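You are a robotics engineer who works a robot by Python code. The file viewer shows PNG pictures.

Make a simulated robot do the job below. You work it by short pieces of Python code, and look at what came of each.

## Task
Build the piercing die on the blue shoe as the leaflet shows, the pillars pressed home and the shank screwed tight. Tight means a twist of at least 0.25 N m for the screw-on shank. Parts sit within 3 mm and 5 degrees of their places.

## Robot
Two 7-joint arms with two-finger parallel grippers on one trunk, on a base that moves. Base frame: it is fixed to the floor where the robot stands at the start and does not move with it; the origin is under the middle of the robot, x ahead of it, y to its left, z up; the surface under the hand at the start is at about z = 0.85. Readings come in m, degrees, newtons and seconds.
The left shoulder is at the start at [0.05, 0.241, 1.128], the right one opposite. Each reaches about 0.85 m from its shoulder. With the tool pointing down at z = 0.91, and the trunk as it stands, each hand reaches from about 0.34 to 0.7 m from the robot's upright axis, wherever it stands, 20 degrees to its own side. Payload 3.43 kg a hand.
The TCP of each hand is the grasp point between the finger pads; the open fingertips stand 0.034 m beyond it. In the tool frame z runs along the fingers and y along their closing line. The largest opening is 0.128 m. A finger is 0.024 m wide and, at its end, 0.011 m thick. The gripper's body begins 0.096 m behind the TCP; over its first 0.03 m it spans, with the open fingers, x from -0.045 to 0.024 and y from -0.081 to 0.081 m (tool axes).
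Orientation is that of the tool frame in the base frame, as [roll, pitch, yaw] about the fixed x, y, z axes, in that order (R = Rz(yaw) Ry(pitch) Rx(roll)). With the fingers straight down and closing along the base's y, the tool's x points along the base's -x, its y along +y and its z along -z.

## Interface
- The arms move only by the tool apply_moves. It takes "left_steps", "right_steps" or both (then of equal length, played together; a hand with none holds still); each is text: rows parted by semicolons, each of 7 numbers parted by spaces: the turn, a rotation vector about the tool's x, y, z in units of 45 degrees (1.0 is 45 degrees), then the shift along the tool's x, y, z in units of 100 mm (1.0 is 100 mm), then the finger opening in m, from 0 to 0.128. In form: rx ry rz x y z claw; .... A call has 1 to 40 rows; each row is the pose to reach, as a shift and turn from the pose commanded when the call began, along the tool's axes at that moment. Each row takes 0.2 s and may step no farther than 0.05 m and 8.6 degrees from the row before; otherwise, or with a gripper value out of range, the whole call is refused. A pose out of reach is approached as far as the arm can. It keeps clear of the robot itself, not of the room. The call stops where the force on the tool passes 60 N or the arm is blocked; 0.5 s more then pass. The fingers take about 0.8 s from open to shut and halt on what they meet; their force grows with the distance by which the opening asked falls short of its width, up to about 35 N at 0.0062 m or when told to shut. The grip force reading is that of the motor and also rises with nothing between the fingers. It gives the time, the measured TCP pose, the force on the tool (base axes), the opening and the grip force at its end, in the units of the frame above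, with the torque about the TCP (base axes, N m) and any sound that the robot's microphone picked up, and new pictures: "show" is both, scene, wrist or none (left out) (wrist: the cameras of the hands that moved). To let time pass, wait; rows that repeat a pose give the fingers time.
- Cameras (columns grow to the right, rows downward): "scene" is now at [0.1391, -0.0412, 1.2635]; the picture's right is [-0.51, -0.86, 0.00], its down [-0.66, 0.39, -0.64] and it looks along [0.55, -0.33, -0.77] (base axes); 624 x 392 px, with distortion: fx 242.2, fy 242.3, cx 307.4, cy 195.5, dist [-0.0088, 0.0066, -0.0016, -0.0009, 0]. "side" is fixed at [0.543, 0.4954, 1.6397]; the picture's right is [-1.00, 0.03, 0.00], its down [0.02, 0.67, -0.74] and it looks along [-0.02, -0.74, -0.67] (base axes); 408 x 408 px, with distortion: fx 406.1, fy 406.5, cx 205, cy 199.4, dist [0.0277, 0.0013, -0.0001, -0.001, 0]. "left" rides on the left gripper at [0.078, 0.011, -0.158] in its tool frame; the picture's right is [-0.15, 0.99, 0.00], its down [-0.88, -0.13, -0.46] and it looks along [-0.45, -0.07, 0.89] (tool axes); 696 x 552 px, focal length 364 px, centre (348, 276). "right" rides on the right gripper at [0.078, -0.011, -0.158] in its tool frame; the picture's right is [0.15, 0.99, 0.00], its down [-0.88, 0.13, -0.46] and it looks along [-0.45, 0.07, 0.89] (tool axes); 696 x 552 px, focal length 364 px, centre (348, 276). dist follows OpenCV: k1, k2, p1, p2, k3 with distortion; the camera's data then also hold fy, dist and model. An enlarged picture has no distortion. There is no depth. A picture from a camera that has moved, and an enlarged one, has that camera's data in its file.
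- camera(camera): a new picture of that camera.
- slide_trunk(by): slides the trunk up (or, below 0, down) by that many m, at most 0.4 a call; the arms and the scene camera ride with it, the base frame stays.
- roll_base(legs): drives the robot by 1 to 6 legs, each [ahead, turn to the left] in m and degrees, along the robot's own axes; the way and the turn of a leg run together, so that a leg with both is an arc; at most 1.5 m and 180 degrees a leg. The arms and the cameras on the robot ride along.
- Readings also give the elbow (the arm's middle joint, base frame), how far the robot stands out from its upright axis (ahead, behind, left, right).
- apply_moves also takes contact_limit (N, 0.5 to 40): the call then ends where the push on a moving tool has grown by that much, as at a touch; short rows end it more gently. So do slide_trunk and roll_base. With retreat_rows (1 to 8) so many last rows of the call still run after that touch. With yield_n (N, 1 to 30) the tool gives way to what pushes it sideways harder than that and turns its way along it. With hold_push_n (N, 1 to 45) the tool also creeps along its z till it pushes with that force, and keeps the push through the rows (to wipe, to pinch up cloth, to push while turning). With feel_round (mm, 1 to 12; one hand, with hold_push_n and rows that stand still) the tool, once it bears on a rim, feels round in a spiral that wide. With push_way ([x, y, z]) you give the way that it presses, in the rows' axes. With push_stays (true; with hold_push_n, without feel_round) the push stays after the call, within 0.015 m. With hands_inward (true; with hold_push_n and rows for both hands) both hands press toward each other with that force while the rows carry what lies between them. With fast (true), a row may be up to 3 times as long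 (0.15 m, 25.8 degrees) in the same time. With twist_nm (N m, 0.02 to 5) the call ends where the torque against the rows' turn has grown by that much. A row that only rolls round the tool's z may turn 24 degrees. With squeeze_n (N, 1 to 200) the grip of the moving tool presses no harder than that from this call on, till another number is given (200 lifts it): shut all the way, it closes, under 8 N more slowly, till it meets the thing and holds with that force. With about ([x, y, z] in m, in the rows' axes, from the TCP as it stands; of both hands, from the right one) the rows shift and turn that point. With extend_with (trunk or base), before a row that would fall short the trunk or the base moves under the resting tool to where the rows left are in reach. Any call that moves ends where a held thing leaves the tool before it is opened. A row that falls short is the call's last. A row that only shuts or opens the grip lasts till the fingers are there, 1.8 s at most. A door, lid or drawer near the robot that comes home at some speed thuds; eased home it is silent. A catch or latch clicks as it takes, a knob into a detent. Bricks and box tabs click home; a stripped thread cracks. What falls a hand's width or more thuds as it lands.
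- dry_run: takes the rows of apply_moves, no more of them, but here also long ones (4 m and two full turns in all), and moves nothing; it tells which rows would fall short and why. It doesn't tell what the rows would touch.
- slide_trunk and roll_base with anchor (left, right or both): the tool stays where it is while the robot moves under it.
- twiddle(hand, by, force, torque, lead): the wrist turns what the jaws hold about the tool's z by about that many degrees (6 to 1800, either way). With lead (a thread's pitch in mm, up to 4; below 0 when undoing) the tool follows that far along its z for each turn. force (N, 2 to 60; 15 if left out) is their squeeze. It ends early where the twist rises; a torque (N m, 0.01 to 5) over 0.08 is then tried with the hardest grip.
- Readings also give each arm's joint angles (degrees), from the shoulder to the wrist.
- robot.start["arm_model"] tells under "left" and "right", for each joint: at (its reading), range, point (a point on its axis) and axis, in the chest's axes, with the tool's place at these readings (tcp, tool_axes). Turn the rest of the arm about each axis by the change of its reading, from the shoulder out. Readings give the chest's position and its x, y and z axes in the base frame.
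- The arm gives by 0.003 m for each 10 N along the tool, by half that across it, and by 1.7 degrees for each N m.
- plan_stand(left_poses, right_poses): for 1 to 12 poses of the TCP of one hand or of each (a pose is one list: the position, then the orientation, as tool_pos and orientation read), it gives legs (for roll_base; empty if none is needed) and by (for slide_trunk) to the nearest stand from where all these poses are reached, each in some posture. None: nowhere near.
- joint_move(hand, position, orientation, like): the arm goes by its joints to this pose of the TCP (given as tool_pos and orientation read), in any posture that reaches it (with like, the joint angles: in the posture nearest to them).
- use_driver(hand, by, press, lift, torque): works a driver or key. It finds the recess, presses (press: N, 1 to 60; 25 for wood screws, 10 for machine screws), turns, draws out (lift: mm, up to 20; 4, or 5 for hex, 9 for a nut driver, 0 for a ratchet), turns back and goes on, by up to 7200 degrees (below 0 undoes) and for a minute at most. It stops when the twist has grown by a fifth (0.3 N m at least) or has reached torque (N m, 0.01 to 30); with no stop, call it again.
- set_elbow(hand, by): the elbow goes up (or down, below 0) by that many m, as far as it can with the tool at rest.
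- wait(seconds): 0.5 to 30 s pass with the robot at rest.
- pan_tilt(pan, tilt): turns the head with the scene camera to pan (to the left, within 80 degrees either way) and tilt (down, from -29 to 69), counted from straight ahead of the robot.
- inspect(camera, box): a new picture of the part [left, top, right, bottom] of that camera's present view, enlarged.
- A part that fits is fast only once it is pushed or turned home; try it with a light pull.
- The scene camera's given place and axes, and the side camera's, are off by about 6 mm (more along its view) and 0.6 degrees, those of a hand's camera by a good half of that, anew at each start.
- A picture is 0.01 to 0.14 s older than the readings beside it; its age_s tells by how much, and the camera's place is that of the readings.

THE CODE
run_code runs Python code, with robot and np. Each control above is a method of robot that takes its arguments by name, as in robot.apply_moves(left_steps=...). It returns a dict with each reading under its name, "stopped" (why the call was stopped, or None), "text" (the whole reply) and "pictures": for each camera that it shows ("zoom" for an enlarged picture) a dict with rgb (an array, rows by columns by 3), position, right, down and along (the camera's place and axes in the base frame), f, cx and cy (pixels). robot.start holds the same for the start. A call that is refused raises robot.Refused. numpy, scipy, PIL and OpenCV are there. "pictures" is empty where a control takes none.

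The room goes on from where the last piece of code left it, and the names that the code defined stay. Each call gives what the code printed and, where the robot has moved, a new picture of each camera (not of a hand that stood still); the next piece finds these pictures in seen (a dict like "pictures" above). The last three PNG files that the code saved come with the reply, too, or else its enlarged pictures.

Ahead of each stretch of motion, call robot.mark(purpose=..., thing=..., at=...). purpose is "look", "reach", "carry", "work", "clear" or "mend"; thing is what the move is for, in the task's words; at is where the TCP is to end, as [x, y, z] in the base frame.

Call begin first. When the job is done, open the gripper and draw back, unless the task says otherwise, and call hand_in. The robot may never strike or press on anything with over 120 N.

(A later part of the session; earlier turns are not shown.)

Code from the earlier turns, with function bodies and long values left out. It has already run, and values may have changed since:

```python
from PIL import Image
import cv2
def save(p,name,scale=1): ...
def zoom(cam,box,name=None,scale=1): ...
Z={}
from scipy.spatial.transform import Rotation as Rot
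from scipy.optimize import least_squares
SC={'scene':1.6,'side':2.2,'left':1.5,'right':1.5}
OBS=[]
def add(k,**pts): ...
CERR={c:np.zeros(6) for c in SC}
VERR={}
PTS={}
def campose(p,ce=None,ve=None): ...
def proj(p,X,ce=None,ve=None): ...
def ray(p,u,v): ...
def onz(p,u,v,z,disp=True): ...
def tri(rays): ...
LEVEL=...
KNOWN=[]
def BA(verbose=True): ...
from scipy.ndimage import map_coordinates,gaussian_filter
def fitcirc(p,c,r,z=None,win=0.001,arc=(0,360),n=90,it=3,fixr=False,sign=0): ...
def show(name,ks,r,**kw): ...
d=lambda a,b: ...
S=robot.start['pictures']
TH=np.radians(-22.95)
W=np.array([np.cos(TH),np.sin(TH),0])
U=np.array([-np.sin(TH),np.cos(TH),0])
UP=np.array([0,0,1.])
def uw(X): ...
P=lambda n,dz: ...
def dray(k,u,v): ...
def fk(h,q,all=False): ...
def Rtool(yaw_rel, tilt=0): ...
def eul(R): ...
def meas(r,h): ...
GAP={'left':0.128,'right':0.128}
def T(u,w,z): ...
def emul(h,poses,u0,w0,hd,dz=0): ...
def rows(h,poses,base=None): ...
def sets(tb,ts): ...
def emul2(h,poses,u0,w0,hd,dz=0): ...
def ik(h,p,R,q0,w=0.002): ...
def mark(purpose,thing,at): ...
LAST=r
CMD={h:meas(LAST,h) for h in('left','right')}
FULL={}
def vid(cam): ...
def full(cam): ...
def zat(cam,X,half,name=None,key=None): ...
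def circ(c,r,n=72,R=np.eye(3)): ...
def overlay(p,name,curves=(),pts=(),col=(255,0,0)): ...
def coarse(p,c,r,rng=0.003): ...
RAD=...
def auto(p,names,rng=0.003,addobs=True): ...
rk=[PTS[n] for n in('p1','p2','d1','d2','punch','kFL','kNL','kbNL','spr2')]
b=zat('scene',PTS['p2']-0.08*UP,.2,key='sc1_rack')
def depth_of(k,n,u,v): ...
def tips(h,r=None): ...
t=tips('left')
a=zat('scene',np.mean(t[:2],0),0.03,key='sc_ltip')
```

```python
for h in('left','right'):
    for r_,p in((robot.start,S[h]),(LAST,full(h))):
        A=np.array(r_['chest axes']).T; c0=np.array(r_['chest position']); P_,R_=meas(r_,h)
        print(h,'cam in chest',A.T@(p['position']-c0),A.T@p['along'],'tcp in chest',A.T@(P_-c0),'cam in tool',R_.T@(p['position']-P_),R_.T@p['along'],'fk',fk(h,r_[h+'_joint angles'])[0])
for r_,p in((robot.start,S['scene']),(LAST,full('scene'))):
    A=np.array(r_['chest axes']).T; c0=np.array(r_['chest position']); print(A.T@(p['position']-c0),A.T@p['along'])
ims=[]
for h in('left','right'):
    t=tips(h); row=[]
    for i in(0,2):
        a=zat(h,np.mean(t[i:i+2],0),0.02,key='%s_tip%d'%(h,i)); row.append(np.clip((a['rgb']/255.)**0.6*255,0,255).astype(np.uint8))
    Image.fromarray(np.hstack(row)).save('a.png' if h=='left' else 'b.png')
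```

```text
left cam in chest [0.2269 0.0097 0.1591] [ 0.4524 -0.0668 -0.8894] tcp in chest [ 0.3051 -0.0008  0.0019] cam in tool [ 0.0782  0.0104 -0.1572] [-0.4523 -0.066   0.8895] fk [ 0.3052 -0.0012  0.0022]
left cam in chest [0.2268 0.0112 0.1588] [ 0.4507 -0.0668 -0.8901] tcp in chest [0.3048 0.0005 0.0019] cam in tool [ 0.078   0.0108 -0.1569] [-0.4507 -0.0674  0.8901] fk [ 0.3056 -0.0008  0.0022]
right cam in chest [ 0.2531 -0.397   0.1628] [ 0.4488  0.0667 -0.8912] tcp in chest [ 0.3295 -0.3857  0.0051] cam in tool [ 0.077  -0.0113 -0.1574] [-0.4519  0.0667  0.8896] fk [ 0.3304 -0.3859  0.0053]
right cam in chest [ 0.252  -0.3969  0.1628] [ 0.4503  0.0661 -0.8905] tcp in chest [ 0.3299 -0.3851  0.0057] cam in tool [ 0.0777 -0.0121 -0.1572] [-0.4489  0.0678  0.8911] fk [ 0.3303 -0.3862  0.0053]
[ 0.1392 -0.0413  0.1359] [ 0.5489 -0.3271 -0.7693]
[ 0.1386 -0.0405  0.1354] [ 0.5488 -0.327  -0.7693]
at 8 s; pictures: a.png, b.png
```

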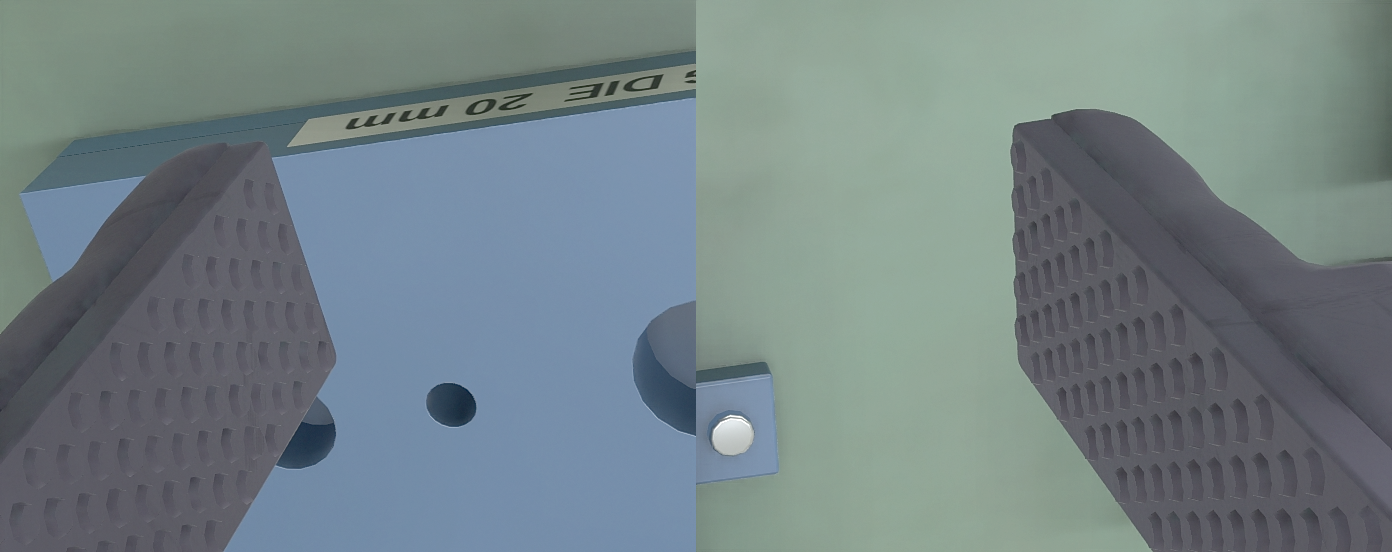

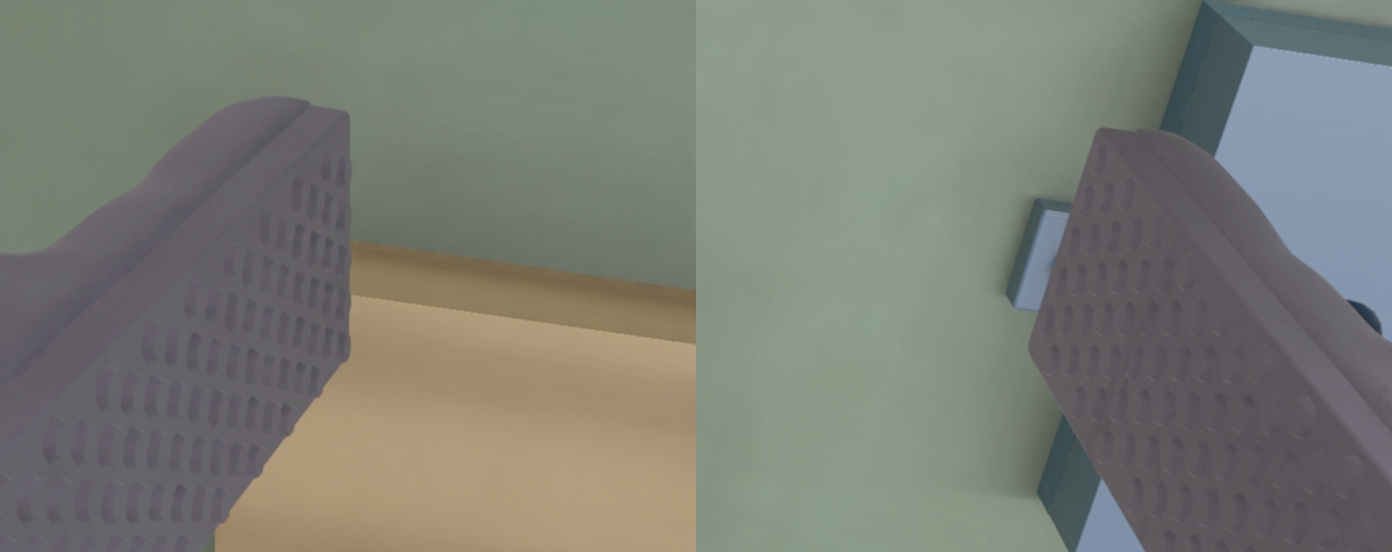

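```python
def orth(R): U_,_,V_=np.linalg.svd(R); return U_@V_
MNT={}
for h,s in(('left',1),('right',-1)):
    al=np.array([-.451,-.067*s,.890]);ri=np.array([-.1465*s,.9892,0]); MNT[h]=(np.array([.0778,.011*s,-.1575]),orth(np.stack([ri,np.cross(al,ri),al],1)))
TOOL={}
def fuse(p,r_):
    h=p['cam']
    if h not in MNT: return
    if p['view'] not in TOOL:
        P1,R1=meas(r_,h); Rc=orth(np.stack([p['right'],p['down'],p['along']],1)); R2=Rc@MNT[h][1].T; R=orth(R1+R2)
        TOOL[p['view']]=((P1+np.asarray(p['position'])-R@MNT[h][0])/2,R)
    P,R=TOOL[p['view']]; p['position']=P+R@MNT[h][0]; p['_R']=R@MNT[h][1]
for k,p in Z.items(): fuse(p,robot.start if p['view'].endswith('t0') else LAST)
_zat=zat
def zat(cam,X,half,name=None,key=None):
    z=_zat(cam,X,half,name,key); fuse(z,LAST); return z
def toolpose(view,ve=None):
    h='left' if view.startswith('left') else 'right'; P,R=TOOL[view]; e=VERR.get(view,np.zeros(6)) if ve is None else ve
    c=P+R@MNT[h][0]; Rc=R@MNT[h][1]; c=c+Rc@e[:3]; Rc=Rc@Rot.from_rotvec(e[3:]).as_matrix(); R=Rc@MNT[h][1].T
    return c-R@MNT[h][0],R
FOBS=[('left_tip0','left7.7',-1,-1,.128,265,141),('left_tip0','left7.7',1,-1,.128,337,361),('left_tip2','left7.7',-1,1,.128,317,124),('left_tip2','left7.7',1,1,.128,323,363),
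('right_tip0','right7.7',-1,-1,.128,349,111),('right_tip0','right7.7',1,-1,.128,348,357),('right_tip2','right7.7',-1,1,.128,402,127),('right_tip2','right7.7',1,1,.128,331,349),('sc_ltip','left7.7',1,-1,.128,585/1.6,390/1.6)]
FP=np.array([0,.012,.0004,.034]); FP0=FP.copy(); FPS=np.array([.0003,.0005,.0005,.0007])
def BA(verbose=()):
    global FP
    from collections import Counter,defaultdict
    from scipy.sparse import lil_matrix
    cnt=Counter(o[1] for o in OBS); names=[n for n in cnt if cnt[n]>1]
    obs=[o for o in OBS if o[1] in names]; cams=list(SC)
    views=sorted({Z[o[0]]['view'] for o in obs if Z[o[0]]['cam']!='side'}|{f[1] for f in FOBS})
    X0=np.array([PTS[n] if n in PTS else tri([ray(Z[o[0]],o[2],o[3]) for o in obs if o[1]==n]) for n in names])
    by=defaultdict(list)
    for o in obs: by[o[0]].append(o)
    by={k:(np.array([names.index(o[1]) for o in l]),np.array([o[2:4] for o in l])) for k,l in by.items()}
    nv=len(views); z6=np.zeros(6); lv=[[names.index(n) for n in g if n in names] for g in LEVEL]
    def unp(x): return x[:24].reshape(4,6),x[28:28+6*nv].reshape(nv,6),x[28+6*nv:].reshape(-1,3),x[24:28]
    def res(x,parts=False):
        ce,ve,X,fp=unp(x); out=[];d={}; V=dict(zip(views,ve))
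        for k,(idx,uv) in by.items():
            p=Z[k]; e=proj(p,X[idx],ce[cams.index(p['cam'])],V.get(p['view'],z6))-uv; d[k]=(idx,e); out.append((e/p.get('sig',0.6)).ravel())
        fe=[]
        for k,tv,sx,sy,g,u,v in FOBS:
            P,R=toolpose(tv,V[tv]); p=Z[k]; e=proj(p,P+R@np.array([fp[0]+sx*fp[1],sy*(g/2+fp[2]),fp[3]]),ce[cams.index(p['cam'])],V.get(p['view'],z6))-[u,v]; out.append(e/2); fe.append(e)
        if parts: return d,np.array(fe)
        out.append((fp-FP0)/FPS)
        for i,c in enumerate(cams):
            out.append(ce[i]/(np.array([.0035,.0035,.007,.006,.006,.006])*(1 if c in('scene','side') else .6)))
        out.append((ve/np.array([.00035]*3+[.0012]*3)).ravel())
        for g in lv:
            z=X[g,2]; out.append((z-z.mean())/0.00015)
        for n,xyz,s in KNOWN:
            if n in names: out.append((X[names.index(n)]-xyz)/np.array(s))
        return np.concatenate(out)
    x0=np.concatenate([np.concatenate([CERR[c] for c in cams]),FP,np.concatenate([VERR.get(v,z6) for v in views]),X0.ravel()])
    s=least_squares(res,x0,x_scale=1e-3,max_nfev=6)
    ce,ve,X,FP=unp(s.x)
    for i,c in enumerate(cams): CERR[c]=ce[i]
    for i,v in enumerate(views): VERR[v]=ve[i]
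    sX=unp(np.sqrt(np.diag(np.linalg.inv(s.jac.T@s.jac))))[2]
    for i,n in enumerate(names): PTS[n]=X[i]
    for c in cams: print(c,(CERR[c][:3]*1e3).round(2),np.degrees(CERR[c][3:]).round(2))
    d,fe=res(s.x,True); print('finger',FP*1e3,np.abs(fe).max().round(1),'cost',round(s.cost,1),'maxVERR',(np.abs(ve[:,:3]).max()*1e3).round(2),np.degrees(np.abs(ve[:,3:]).max()).round(2))
    for k,(idx,e) in d.items():
        n=np.linalg.norm(e,axis=1)
        if n.max()>2: print(k,'rms %.2f max %.2f %s'%(np.sqrt((n**2).mean()),n.max(),names[idx[n.argmax()]]))
    for i,n in enumerate(names):
        if n in verbose: print(n,X[i],(sX[i]*1e3).round(1))
import time; t0=time.time()
BA(['hC','hPL','hPR','btn','spr1','gC','tC','bNL','p1','p2','d1','d2','punch','spr2']); print(time.time()-t0)
```

```text
scene [ -2.71 -12.8    2.89] [-0.89  0.61 -0.26]
side [-6.16 -7.21 -4.69] [-0.13  0.3  -0.21]
left [ 4.75 -0.7  -8.98] [-0.77 -0.23  0.57]
right [-1.52  4.95 -5.64] [0.13 0.13 0.07]
finger [  0.1535 -11.6259   3.5881  35.131 ] 23.0 cost 1503.9 maxVERR 1.86 0.2
si_rack rms 0.88 max 2.21 spr2
l1_shoe rms 1.24 max 2.15 sNL
bNL [ 0.3729 -0.1762  0.8615] [0.7 0.4 1.1]
tC [ 0.5244 -0.0015  0.9077] [0.8 0.5 1.1]
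gC [0.4586 0.0245 0.8885] [0.7 0.5 1.1]
p1 [ 0.3533 -0.607   1.0309] [0.7 0.7 1.1]
p2 [ 0.3305 -0.6605  1.0322] [0.7 1.1 1.2]
punch [ 0.2995 -0.7292  0.947 ] [0.7 0.8 1.2]
d1 [ 0.2927 -0.5808  0.9135] [0.6 0.5 1.1]
d2 [ 0.2695 -0.6356  0.9136] [0.7 0.6 1.1]
spr2 [ 0.4724 -0.8088  0.9656] [0.9 1.4 1.3]
btn [ 0.7756 -0.024   0.8888] [1.2 0.7 1.3]
spr1 [0.6786 0.0828 0.9677] [1.  0.7 1.1]
hC [ 0.3772 -0.319   0.8899] [0.6 0.3 1.1]
hPL [ 0.4133 -0.2346  0.8899] [0.7 0.3 1.1]
hPR [ 0.3413 -0.4035  0.8899] [0.6 0.4 1.1]
0.8512799739837646
at 8 s; pictures: none, as the robot has not moved
```

```python
FOBS=[(f[0],f[1],-f[2],*f[3:]) for f in FOBS[:8]]+FOBS[8:]; FP=FP0.copy()
KEY=['hC','hPL','hPR','btn','spr1','gC','tC','bNL','p1','p2','d1','d2','punch','spr2']
BA();BA(KEY)
```

```text
scene [-0.99  0.32 11.49] [-0.06  0.22 -0.19]
side [-0.27  1.65 -3.82] [-0.06 -0.17 -0.01]
left [4.5  2.47 0.47] [ 0.25 -0.2   0.46]
right [-1.4   3.64  3.16] [-0.03  0.11 -0.06]
finger [ 0.0998 11.7035  0.5356 34.0965] 1.6 cost 62.7 maxVERR 0.52 0.07
scene [-0.99  0.32 11.49] [-0.06  0.22 -0.19]
side [-0.27  1.65 -3.82] [-0.06 -0.17 -0.01]
left [4.5  2.47 0.47] [ 0.25 -0.2   0.46]
right [-1.4   3.64  3.16] [-0.03  0.11 -0.06]
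finger [ 0.0998 11.7035  0.5356 34.0965] 1.6 cost 62.7 maxVERR 0.52 0.07
bNL [ 0.375  -0.1762  0.85  ] [0.7 0.4 1.1]
tC [ 0.5263 -0.0003  0.8964] [0.8 0.5 1.1]
gC [0.4604 0.0259 0.877 ] [0.8 0.5 1. ]
p1 [ 0.3559 -0.6079  1.021 ] [0.6 0.7 1.1]
p2 [ 0.3328 -0.6631  1.0215] [0.7 1.1 1.1]
punch [ 0.3029 -0.7315  0.9366] [0.7 0.8 1.1]
d1 [ 0.2958 -0.5823  0.9023] [0.6 0.5 1.1]
d2 [ 0.2726 -0.6376  0.9024] [0.7 0.6 1.1]
spr2 [ 0.4766 -0.8108  0.9577] [0.9 1.4 1.3]
btn [ 0.7791 -0.0215  0.8806] [1.2 0.7 1.3]
spr1 [0.6806 0.0855 0.9583] [1.  0.7 1.1]
hC [ 0.3798 -0.3193  0.8788] [0.6 0.3 1. ]
hPL [ 0.4156 -0.2345  0.8788] [0.7 0.4 1. ]
hPR [ 0.344  -0.404   0.8788] [0.6 0.4 1. ]
at 8 s; pictures: none, as the robot has not moved
```

```python
from scipy.spatial.transform import Slerp
KNOWN[:]=[('bNL',np.array([0,0,0.85]),(9,9,0.001))]
def reframe():
    global TH,W,U
    d=PTS['hPL']-PTS['hPR']; TH=np.arctan2(d[1],d[0])-np.pi/2; W=np.array([np.cos(TH),np.sin(TH),0]); U=np.array([-np.sin(TH),np.cos(TH),0])
reframe()
for h in CMD: CMD[h]=toolpose(h+'7.7')
def path(h,wps,step=0.045,astep=8.0,blend=0.05,ease=True):
    """wps: (pos,R or None,gap or None); rounded corners, eased ends"""
    P=[CMD[h][0]];Rs=[CMD[h][1]];G=[GAP[h]]
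    for p,R,g in wps: P.append(np.asarray(p,float));Rs.append(Rs[-1] if R is None else R);G.append(G[-1] if g is None else g)
    P=np.array(P);n=len(P)-1; L=np.linalg.norm(np.diff(P,axis=0),axis=1)
    s=np.linspace(0,n,400*n+1); X=np.stack([np.interp(s,np.arange(n+1),P[:,i]) for i in range(3)],1)
    for i in range(1,n):
        b=min(blend,0.5*L[i-1],0.5*L[i])
        if b<1e-4: continue
        a0,a1=b/L[i-1],b/L[i]; m=(s>i-a0)&(s<i+a1); t=np.interp(s[m],[i-a0,i,i+a1],[0,.5,1])[:,None]
        X[m]=(1-t)**2*(P[i]+(P[i-1]-P[i])*a0)+2*t*(1-t)*P[i]+t**2*(P[i]+(P[i+1]-P[i])*a1)
    sl=Slerp(np.arange(n+1),Rot.from_matrix(Rs)); Q=sl(s)
    c=np.concatenate([[0],np.cumsum(np.maximum(np.linalg.norm(np.diff(X,axis=0),axis=1)/step,np.degrees((Q[:-1].inv()*Q[1:]).magnitude())/astep)+1e-9)])
    N=1
    while True:
        w=np.array([min(1,(min(i,N-1-i)+1)/2.6) if ease else 1 for i in range(N)])
        if w.sum()>=c[-1]: break
        N+=1
    ss=np.clip(np.interp(np.cumsum(w)/w.sum()*c[-1],c,s),0,n)
    return [(np.array([np.interp(t,s,X[:,i]) for i in range(3)]),sl(t).as_matrix(),float(np.interp(t,np.arange(n+1),G))) for t in ss]
def brief(r,h):
    P,R=meas(r,h); F=np.array(r[h+'_ft_force']); M=np.array(r[h+'_moment'])
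    print(h,'t',r['time'],'uwz',uw(P),'err mm',((P-CMD[h][0])*1e3).round(1),'rot',Rot.from_matrix(R@CMD[h][1].T).as_rotvec(degrees=True).round(2),'F(u,w,z)',np.array([F@U,F@W,F[2]]).round(1),'M',np.array([M@U,M@W,M[2]]).round(2),'gap',r[h+'_finger_gap'],'grip',r[h+'_grip_force'],'q',r[h+'_joint angles'])
STD=set(robot.start.keys())
def extra(r):
    ls=[l for l in r['text'].split('\n') if l.split(':')[0] not in STD]
    if ls or r['stopped']: print('>>',r['stopped'],'|',' | '.join(ls))
def sense(h):
    p=dict(full(h)); p.pop('_R',None); fuse(p,LAST); return toolpose(p['view'])
def play(h,poses,**kw):
    global LAST
    r=robot.apply_moves(**{h+'_steps':rows(h,poses)},**kw); LAST=r
    CMD[h]=(np.array(poses[-1][0]),poses[-1][1]); GAP[h]=poses[-1][2]
    brief(r,h); extra(r); return r
def go(h,wps,step=0.045,blend=0.05,check=True,**kw):
    ps=path(h,wps,step,blend=blend)
    if check:
        t=robot.dry_run(**{h+'_steps':rows(h,ps)})['text']
        if 'every row' not in t: raise RuntimeError(t)
    return play(h,ps,**kw)
def tipto(X,R): return np.asarray(X)-0.034*R[:,2]
RB=Rtool(-150,-15)
gB=tipto(PTS['btn']-0.0075*UP,RB)
mark('reach','die button',gB)
r=go('left',[(T(.34,.06,1.06),Rtool(-160,-9),0.07),(gB+0.07*UP,RB,0.05),(gB+0.025*UP,RB,0.05)])
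a=zat('left',PTS['btn'],.045); overlay(a,'a.png',auto(a,['btn']),tips('left'))
b=zat('side',PTS['btn'],.05,'b.png')
```

```text
left t 11.2 uwz [0.4273 0.2443 0.9318] err mm [0.8 1.8 0.8] rot [ 0.28  0.13 -0.21] F(u,w,z) [ 0.2  0.4 -0.3] M [-0.01  0.   -0.01] gap 0.0509 grip 0.0 q [95.0, 29.5, -94.5, 45.2, -96.2, 81.3, -134.3]
>> None | left joints allow a turn about the tool's z of: [30.0, -300.0]
left11.2 btn d(u,w) mm [0.66 0.52] D 20.28 e 0.05
at 11 s; pictures: scene, left, side, a.png, b.png
```

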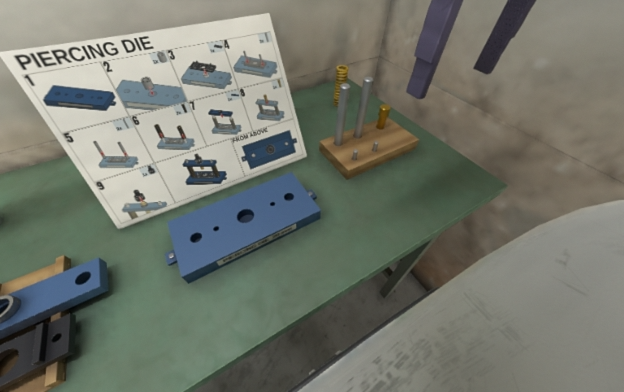

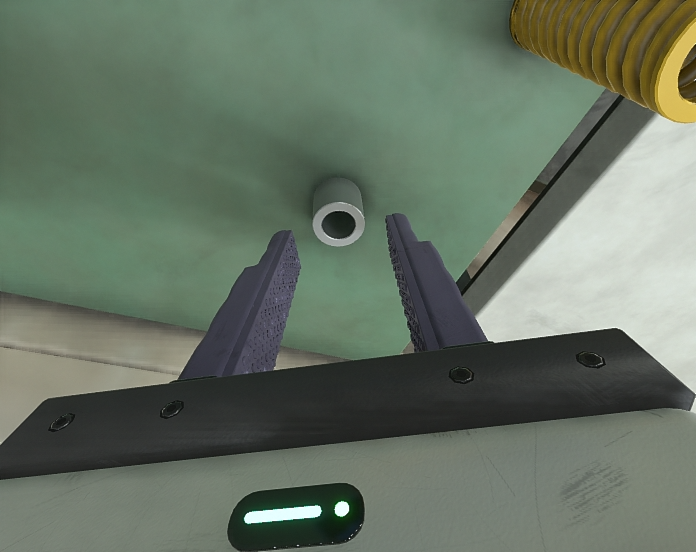

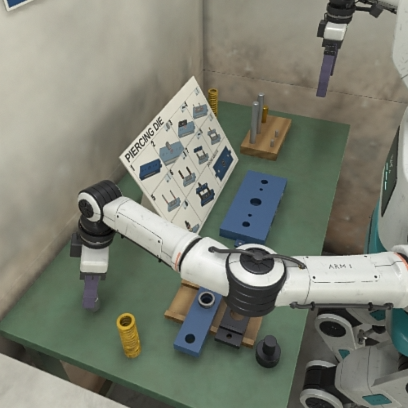

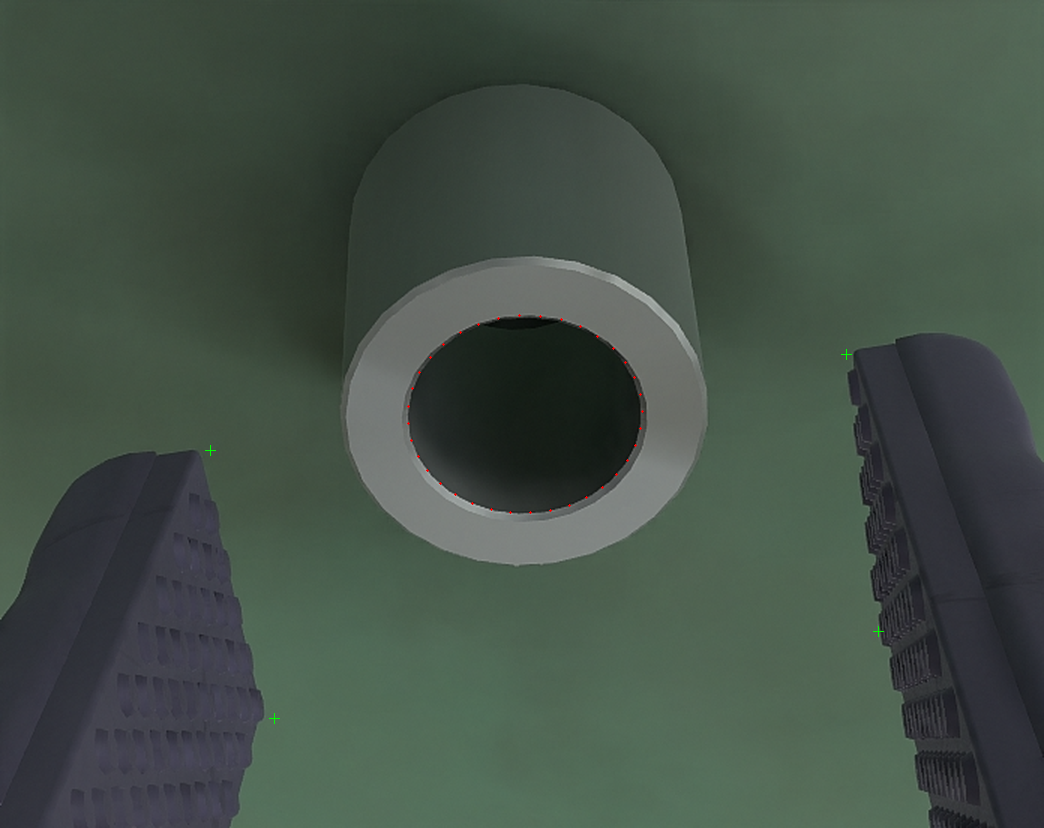

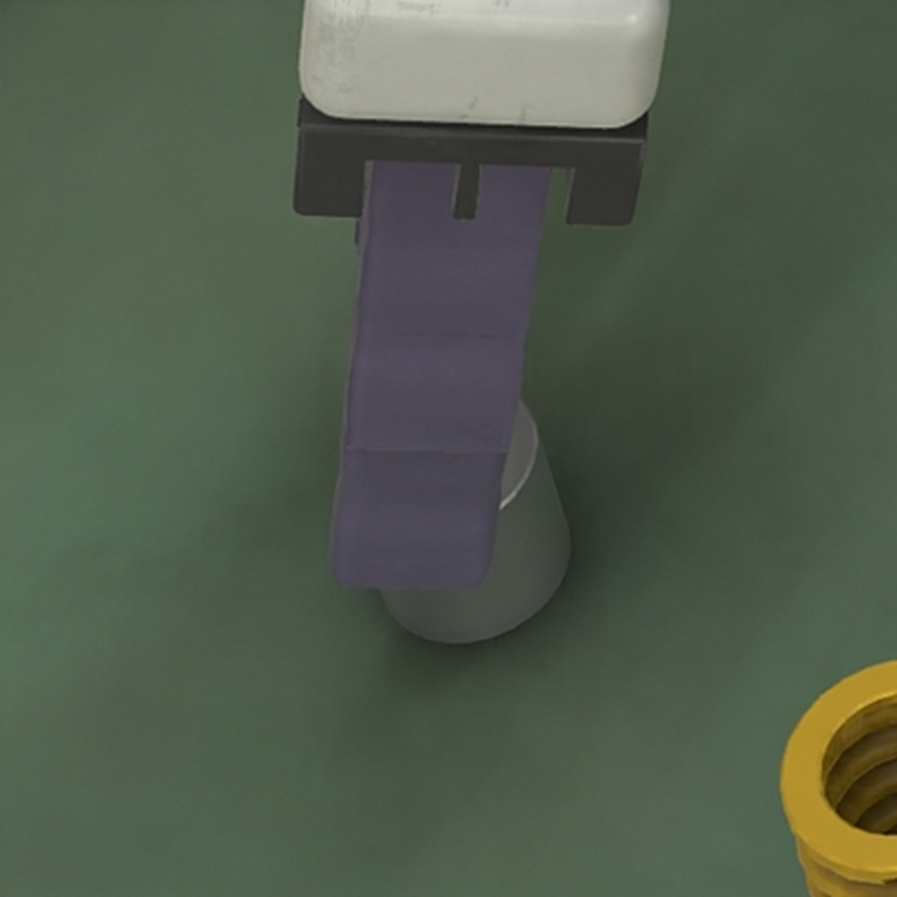

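```python
def sync(h,k=1.0,kr=0.6):
    P,R=sense(h); P0,R0=CMD[h]; d=Rot.from_matrix(R@R0.T).as_rotvec()
    print('sync',((P-P0)*1e3).round(1),np.degrees(d).round(2))
    CMD[h]=(P0+k*(P-P0),Rot.from_rotvec(kr*d).as_matrix()@R0)
def grip(h,g,**kw): return play(h,[(CMD[h][0],CMD[h][1],g)],**kw)
c1=fitcirc(a,coarse(a,PTS['btn']-.0005*UP,.0159),.0159,win=.0004,arc=(-70,80),fixr=True); c2=fitcirc(a,coarse(a,PTS['btn']-.0005*UP,.0101),.0101,win=.0005); print(c1,c2)
cb=c2[0]+.0005*UP
sync('left')
gB=tipto(cb-0.0078*UP,RB)
mark('reach','die button',gB)
ps=path('left',[(gB,RB,0.045)],step=0.02); r=play('left',ps+[(gB,RB,0.0)])
a=zat('left',cb,.035); c3=fitcirc(a,coarse(a,cb-.0005*UP,.0101),.0101,win=.0005); print(c3); overlay(a,'a.png',[circ(c3[0],c3[1])])
P,R=sense('left'); HELD=R.T@(c3[0]+.0005*UP-P); HAX=R.T@UP; print(HELD,HAX)
if 0.027<r['left_finger_gap']<0.033:
    tgt=PTS['hC']+(0.0306+0.012)*UP-RB@HELD
    mark('carry','die button',tgt)
    r=go('left',[(gB+0.09*UP,RB,0),(T(.36,.0,1.0),RB,0),(tgt+0.04*UP,RB,0),(tgt,RB,0)],blend=0.1)
    a=zat('left',PTS['hC'],.11); overlay(a,'b.png',auto(a,['hDL','hDR','hPL','hPR']),[])
    b=zat('scene',PTS['hC'],.11); overlay(b,'c.png',auto(b,['hDL','hPL','hPR']),[])
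```

```text
(array([ 0.7801, -0.0212,  0.8801]), 0.0159, np.float64(0.08103972691929362)) (array([ 0.7802, -0.0211,  0.8801]), np.float64(0.010168292389324526), np.float64(0.04700870407458278))
sync [0.6 1.6 0.6] [ 0.3   0.12 -0.19]
left t 13.1 uwz [0.4238 0.2471 0.9054] err mm [ 0.9 -2.9 -0.3] rot [-0.07 -0.21  0.29] F(u,w,z) [-0.  -1.4  0.2] M [ 0.04 -0.03  0.01] gap 0.0307 grip 34.8 q [92.4, 29.5, -94.9, 45.4, -96.9, 78.3, -133.0]
>> None | left joints allow a turn about the tool's z of: [30.0, -300.0]
(array([ 0.7799, -0.0236,  0.8801]), np.float64(0.010172884409912911), np.float64(0.04894259625095893))
[-0.0015 -0.      0.0258] [-0.2611 -0.0023 -0.9653]
left t 14.2 uwz [0.4089 0.194  0.9971] err mm [345.9 302.   51.2] rot [-0.1  -0.72  0.46] F(u,w,z) [ 0.2 -1.5  0.5] M [-0.03  0.01  0.  ] gap 0.0 grip 27.3 q [103.7, 38.7, -95.8, 66.6, -94.5, 88.3, -122.6]
>> stopped in row 4 (left hand): the held thing left the tool; the commanded pose is now the measured one | left joints allow a turn about the tool's z of: [50.0, -290.0] | stopped in row 4 (left hand): the held thing left the tool; the commanded pose is now the measured one
left14.2 hDL d(u,w) mm [2.3  1.93] D 9.65 e 0.19 REJ
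left14.2 hDR d(u,w) mm [ 0.24 -1.3 ] D 9.89 e 0.22 REJ
left14.2 hPL d(u,w) mm [-2.58  1.25] D 19.59 e 0.20 REJ
left14.2 hPR d(u,w) mm [-0.89  3.3 ] D 20.10 e 0.23 REJ
scene14.2 hDL d(u,w) mm [-0.04  0.58] D 10.44 e 0.02 
scene14.2 hPL d(u,w) mm [-0.06  0.61] D 20.39 e 0.03 
scene14.2 hPR d(u,w) mm [0.   0.51] D 20.37 e 0.05
at 14 s; pictures: scene, left, side, a.png, b.png, c.png
```

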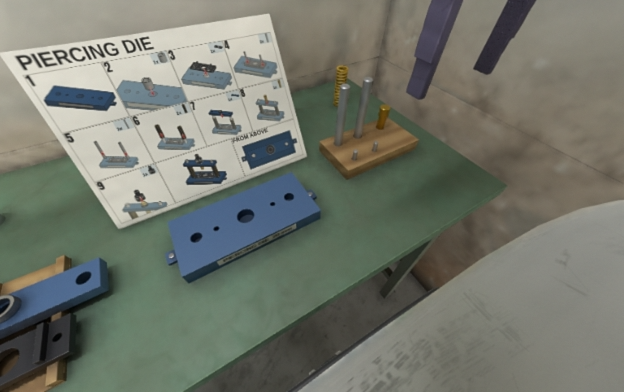

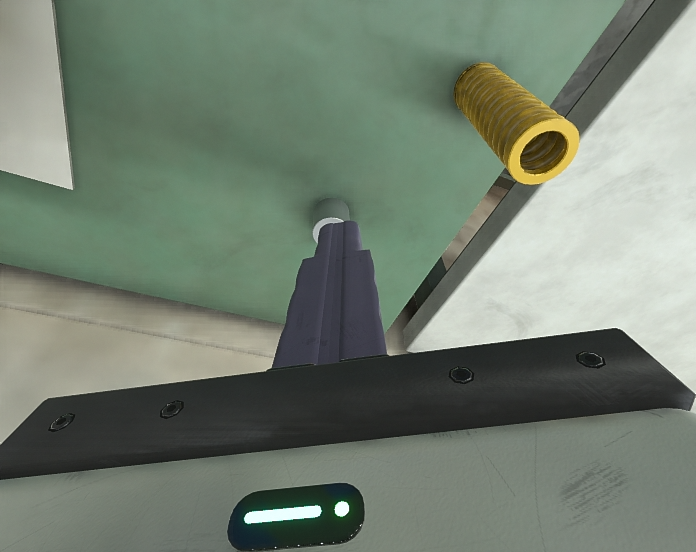

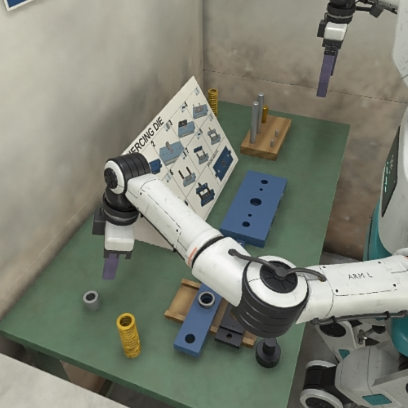

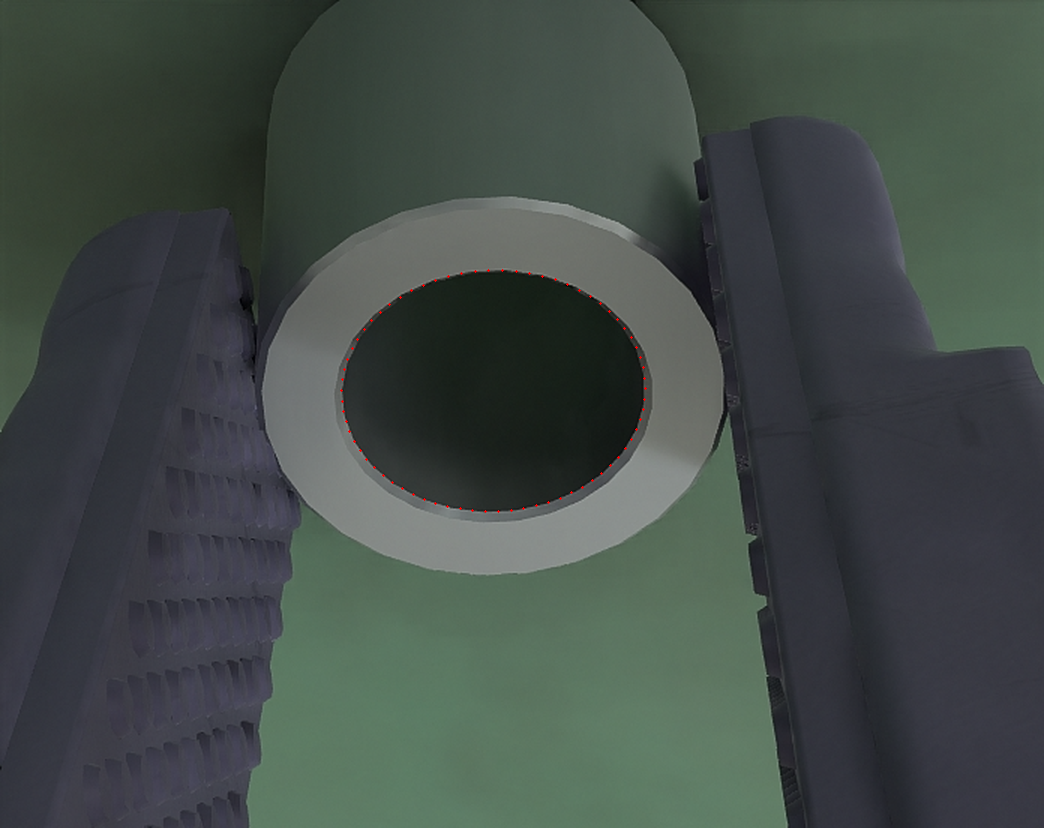

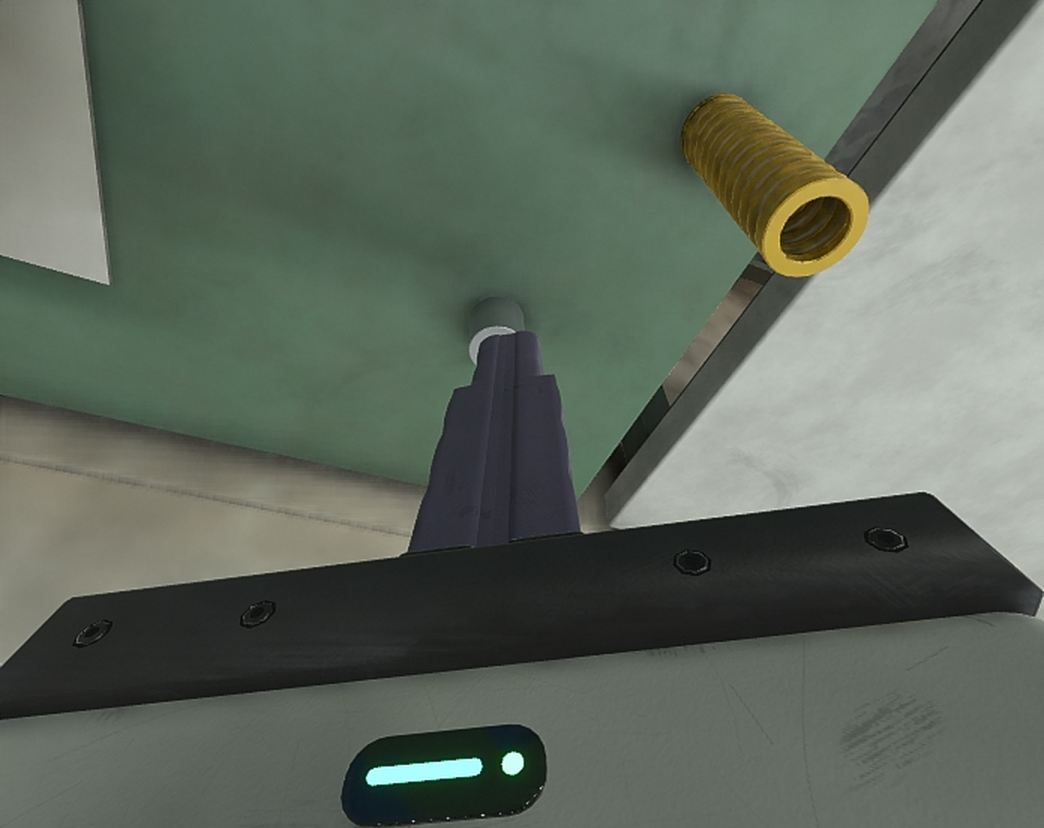

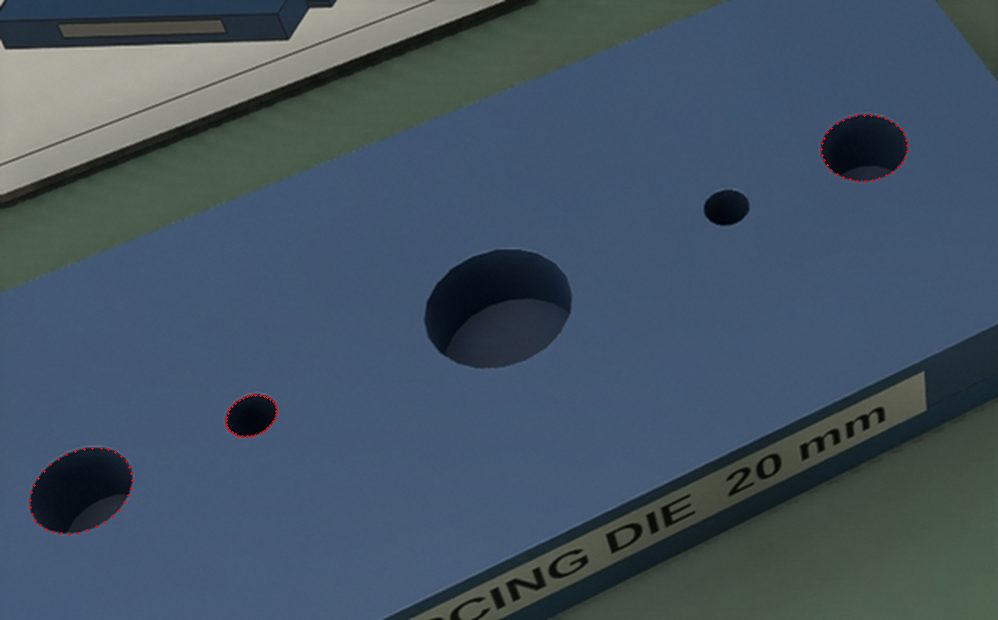

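```python
CMD['left']=sense('left')
b=zat('side',PTS['btn'],.05); c4=fitcirc(b,coarse(b,PTS['btn']-.0005*UP,.0101,0.006),.0101,win=.0005); c0=fitcirc(Z['si_btn'],PTS['btn']-.0005*UP,.0101,win=.0005); print(c4,c0,c3); overlay(b,'a.png',[circ(c4[0],c4[1])])
a=zat('left',CMD['left'][0]+0.02*CMD['left'][1][:,2],.04); overlay(a,'b.png',[circ(c4[0],.0159)],tips('left'))
b=zat('side',CMD['left'][0]+0.02*UP,.07,'c.png')
print(LAST['text'])
```

```text
(array([ 0.7801, -0.0244,  0.8801]), np.float64(0.010152583539080247), np.float64(0.04978135829384212)) (array([ 0.7793, -0.0217,  0.8801]), np.float64(0.010127914966628689), np.float64(0.04936347457958068)) (array([ 0.7799, -0.0236,  0.8801]), np.float64(0.010172884409912911), np.float64(0.04894259625095893))
time: 14.2
left_tool_pos: [0.7177, -0.0182, 0.9971]
left_orientation: [-179.8, 15.7, -172.4]
left_ft_force: [-1.3, 0.8, 0.5]
left_moment: [0.0, -0.03, 0.0]
left_finger_gap: 0.0
left_grip_force: 27.3
left_joint angles: [103.7, 38.7, -95.8, 66.6, -94.5, 88.3, -122.6]
left_elbow: [0.451, 0.1909, 1.1838]
right_tool_pos: [0.1709, -0.5654, 1.1319]
right_orientation: [-179.9, 0.0, 157.4]
right_ft_force: [0.0, 0.2, -0.3]
right_moment: [-0.02, 0.0, -0.03]
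right_finger_gap: 0.1281
right_grip_force: 0.0
right_joint angles: [-5.2, 115.1, 34.8, 106.5, -56.1, 107.6, -149.1]
right_elbow: [-0.1106, -0.5895, 1.2681]
left joints allow a turn about the tool's z of: [50.0, -290.0]
trunk travel left (down, up): [-0.299, 0.102]
robot x, y, heading: [0.0126, -0.0857, -22.8]
stands out: [0.655, 0.28, 0.482, 0.588]
chest position: [0.0148, -0.0812, 1.1282]
chest axes: [[0.9234, -0.3839, 0.0005], [0.3839, 0.9234, -0.0004], [-0.0003, 0.0006, 1.0]]
head pan, tilt: [-30.8, 50.3]
stopped in row 4 (left hand): the held thing left the tool; the commanded pose is now the measured one
at 14 s; pictures: a.png, b.png, c.png
```

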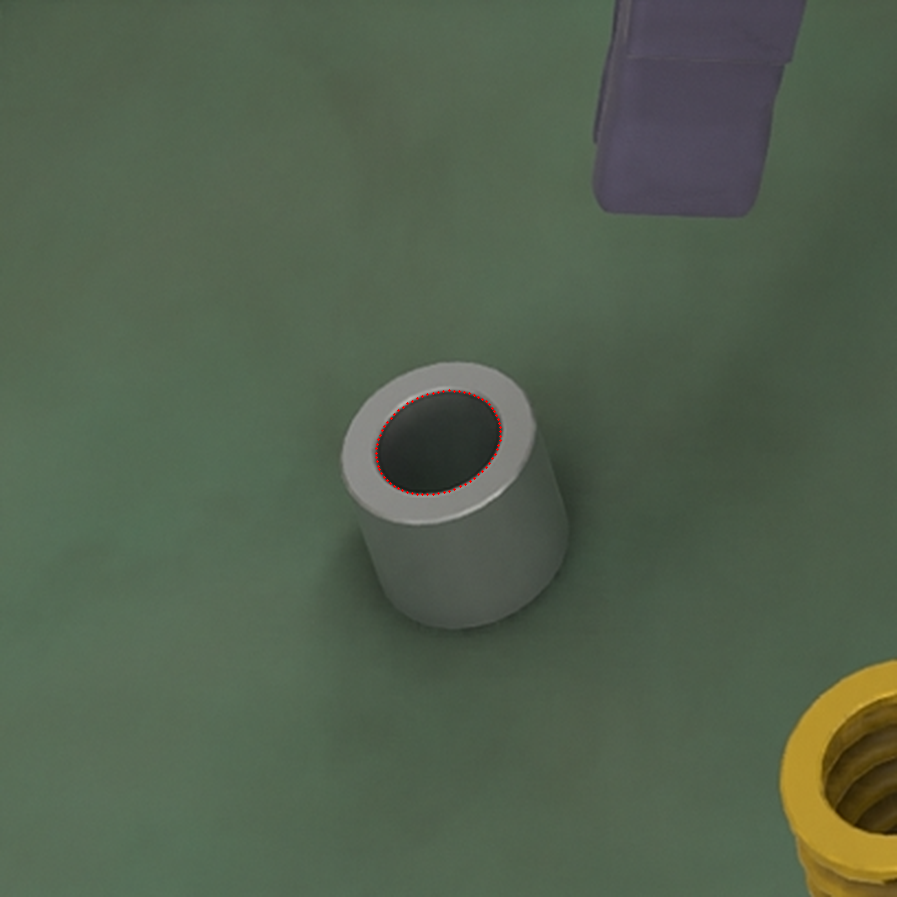

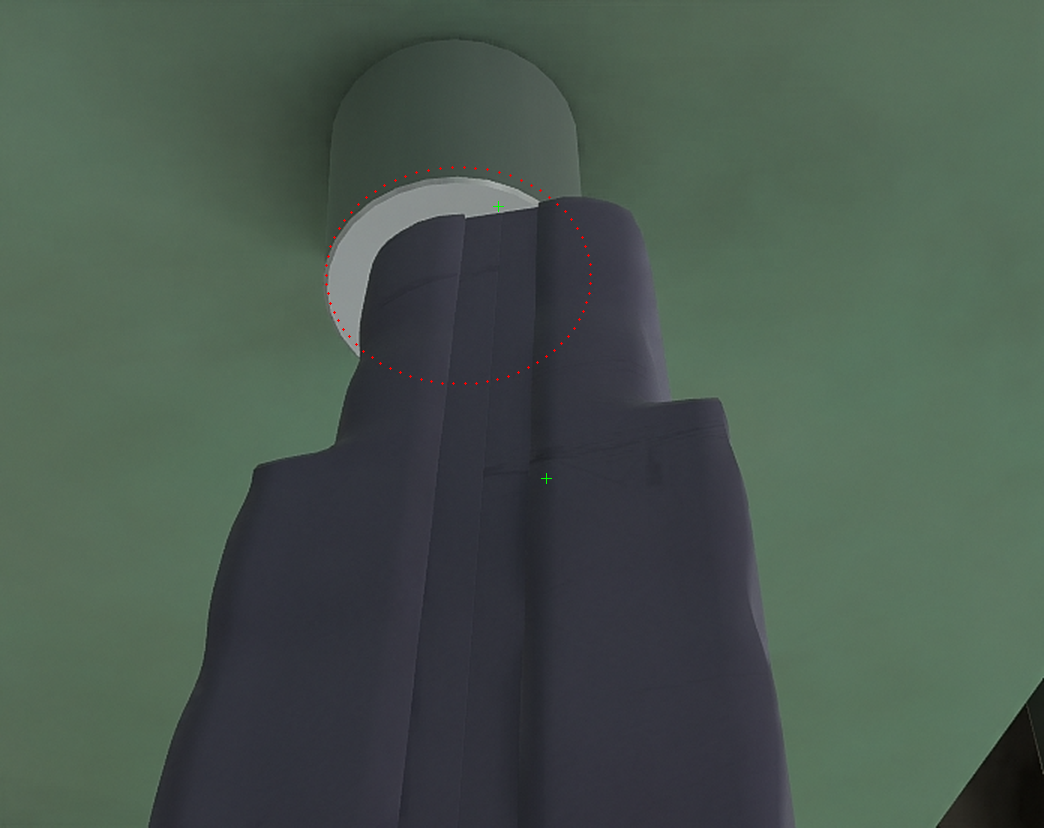

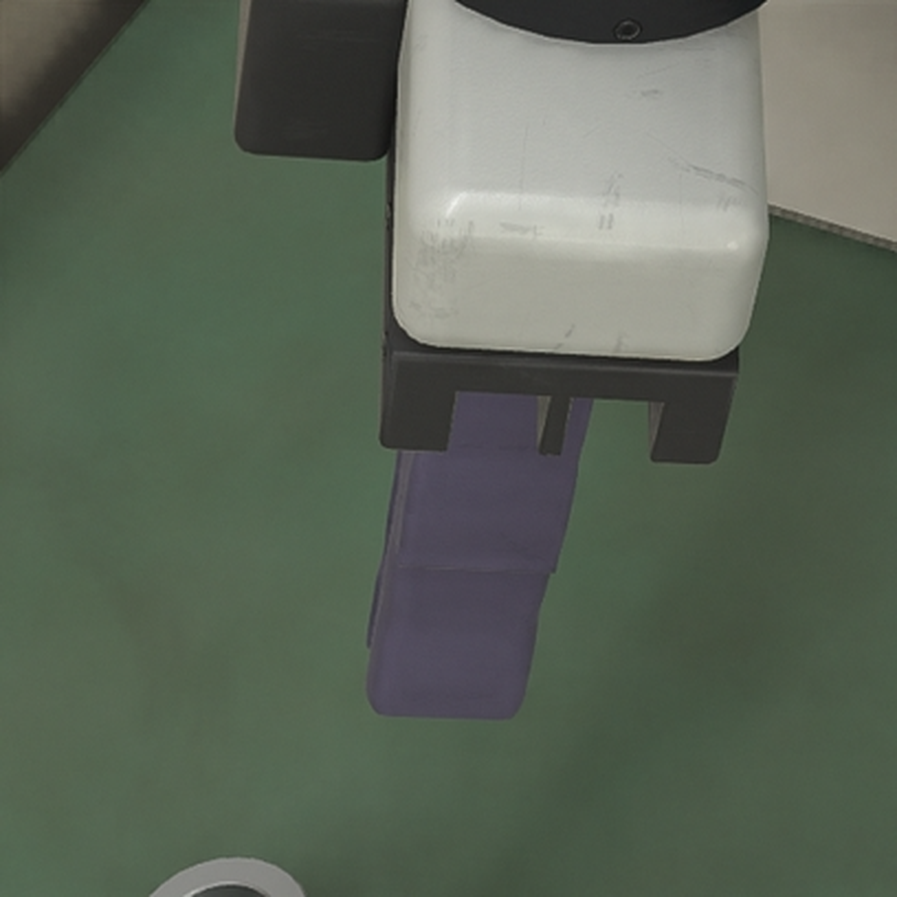

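```python
cb=c4[0]+np.array([.0008,.0002,.0005]); gB=tipto(cb-0.017*UP,RB)
mark('mend','die button',gB)
GAP['left']=0.052
ps=path('left',[(gB+0.06*UP,RB,0.052),(gB,RB,0.052)],step=0.025,blend=0.025)
r=play('left',ps+[(gB,RB,0.0)])
a=zat('left',cb,.035); c3=fitcirc(a,coarse(a,cb-.0005*UP,.0101),.0101,win=.0005); print(c3); overlay(a,'a.png',[circ(c3[0],c3[1])])
P,R=sense('left'); HELD=R.T@(c3[0]+.0005*UP-P); HAX=R.T@UP; print(HELD,HAX,(P-gB)*1e3)
mark('carry','die button',gB+0.035*UP)
r=go('left',[(gB+0.035*UP,RB,0)],step=0.015)
P,R=sense('left'); c=P+R@HELD; print((P-CMD['left'][0])*1e3)
a=zat('left',c,.035); c5=fitcirc(a,coarse(a,c-.0005*UP,.0101),.0101,win=.0005); print(c5,R.T@(c5[0]+.0005*UP-P)); overlay(a,'b.png',[circ(c5[0],c5[1])])
```

```text
left t 16.9 uwz [0.4223 0.246  0.8957] err mm [-1.4 -0.8 -0.8] rot [-0.18 -0.12  0.16] F(u,w,z) [-0.3  0.5  0. ] M [ 0.02  0.   -0.01] gap 0.0307 grip 34.7 q [92.1, 29.1, -96.5, 45.4, -95.7, 77.0, -132.7]
>> None | left joints allow a turn about the tool's z of: [40.0, -300.0]
(array([ 0.7813, -0.0247,  0.8801]), np.float64(0.01018057289416606), np.float64(0.04987327098971393))
[-0.0058 -0.0001  0.0173] [-0.2595 -0.0032 -0.9657] [-0.8928 -0.6341 -0.6128]
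left t 18.4 uwz [0.4246 0.2474 0.9304] err mm [ 0.8  0.8 -1.1] rot [-0.18 -0.12  0.16] F(u,w,z) [-0.3 -0.1 -1.8] M [ 0.02  0.07 -0.02] gap 0.0306 grip 34.7 q [95.3, 28.8, -95.8, 44.3, -95.1, 80.4, -134.1]
>> None | left joints allow a turn about the tool's z of: [30.0, -300.0]
[ 0.2911  0.3628 -1.0271]
(array([ 0.7825, -0.0237,  0.9147]), np.float64(0.010188397836196152), np.float64(0.0492440974172682)) [-0.0058 -0.0001  0.0173]
at 18 s; pictures: scene, left, side, a.png, b.png
```

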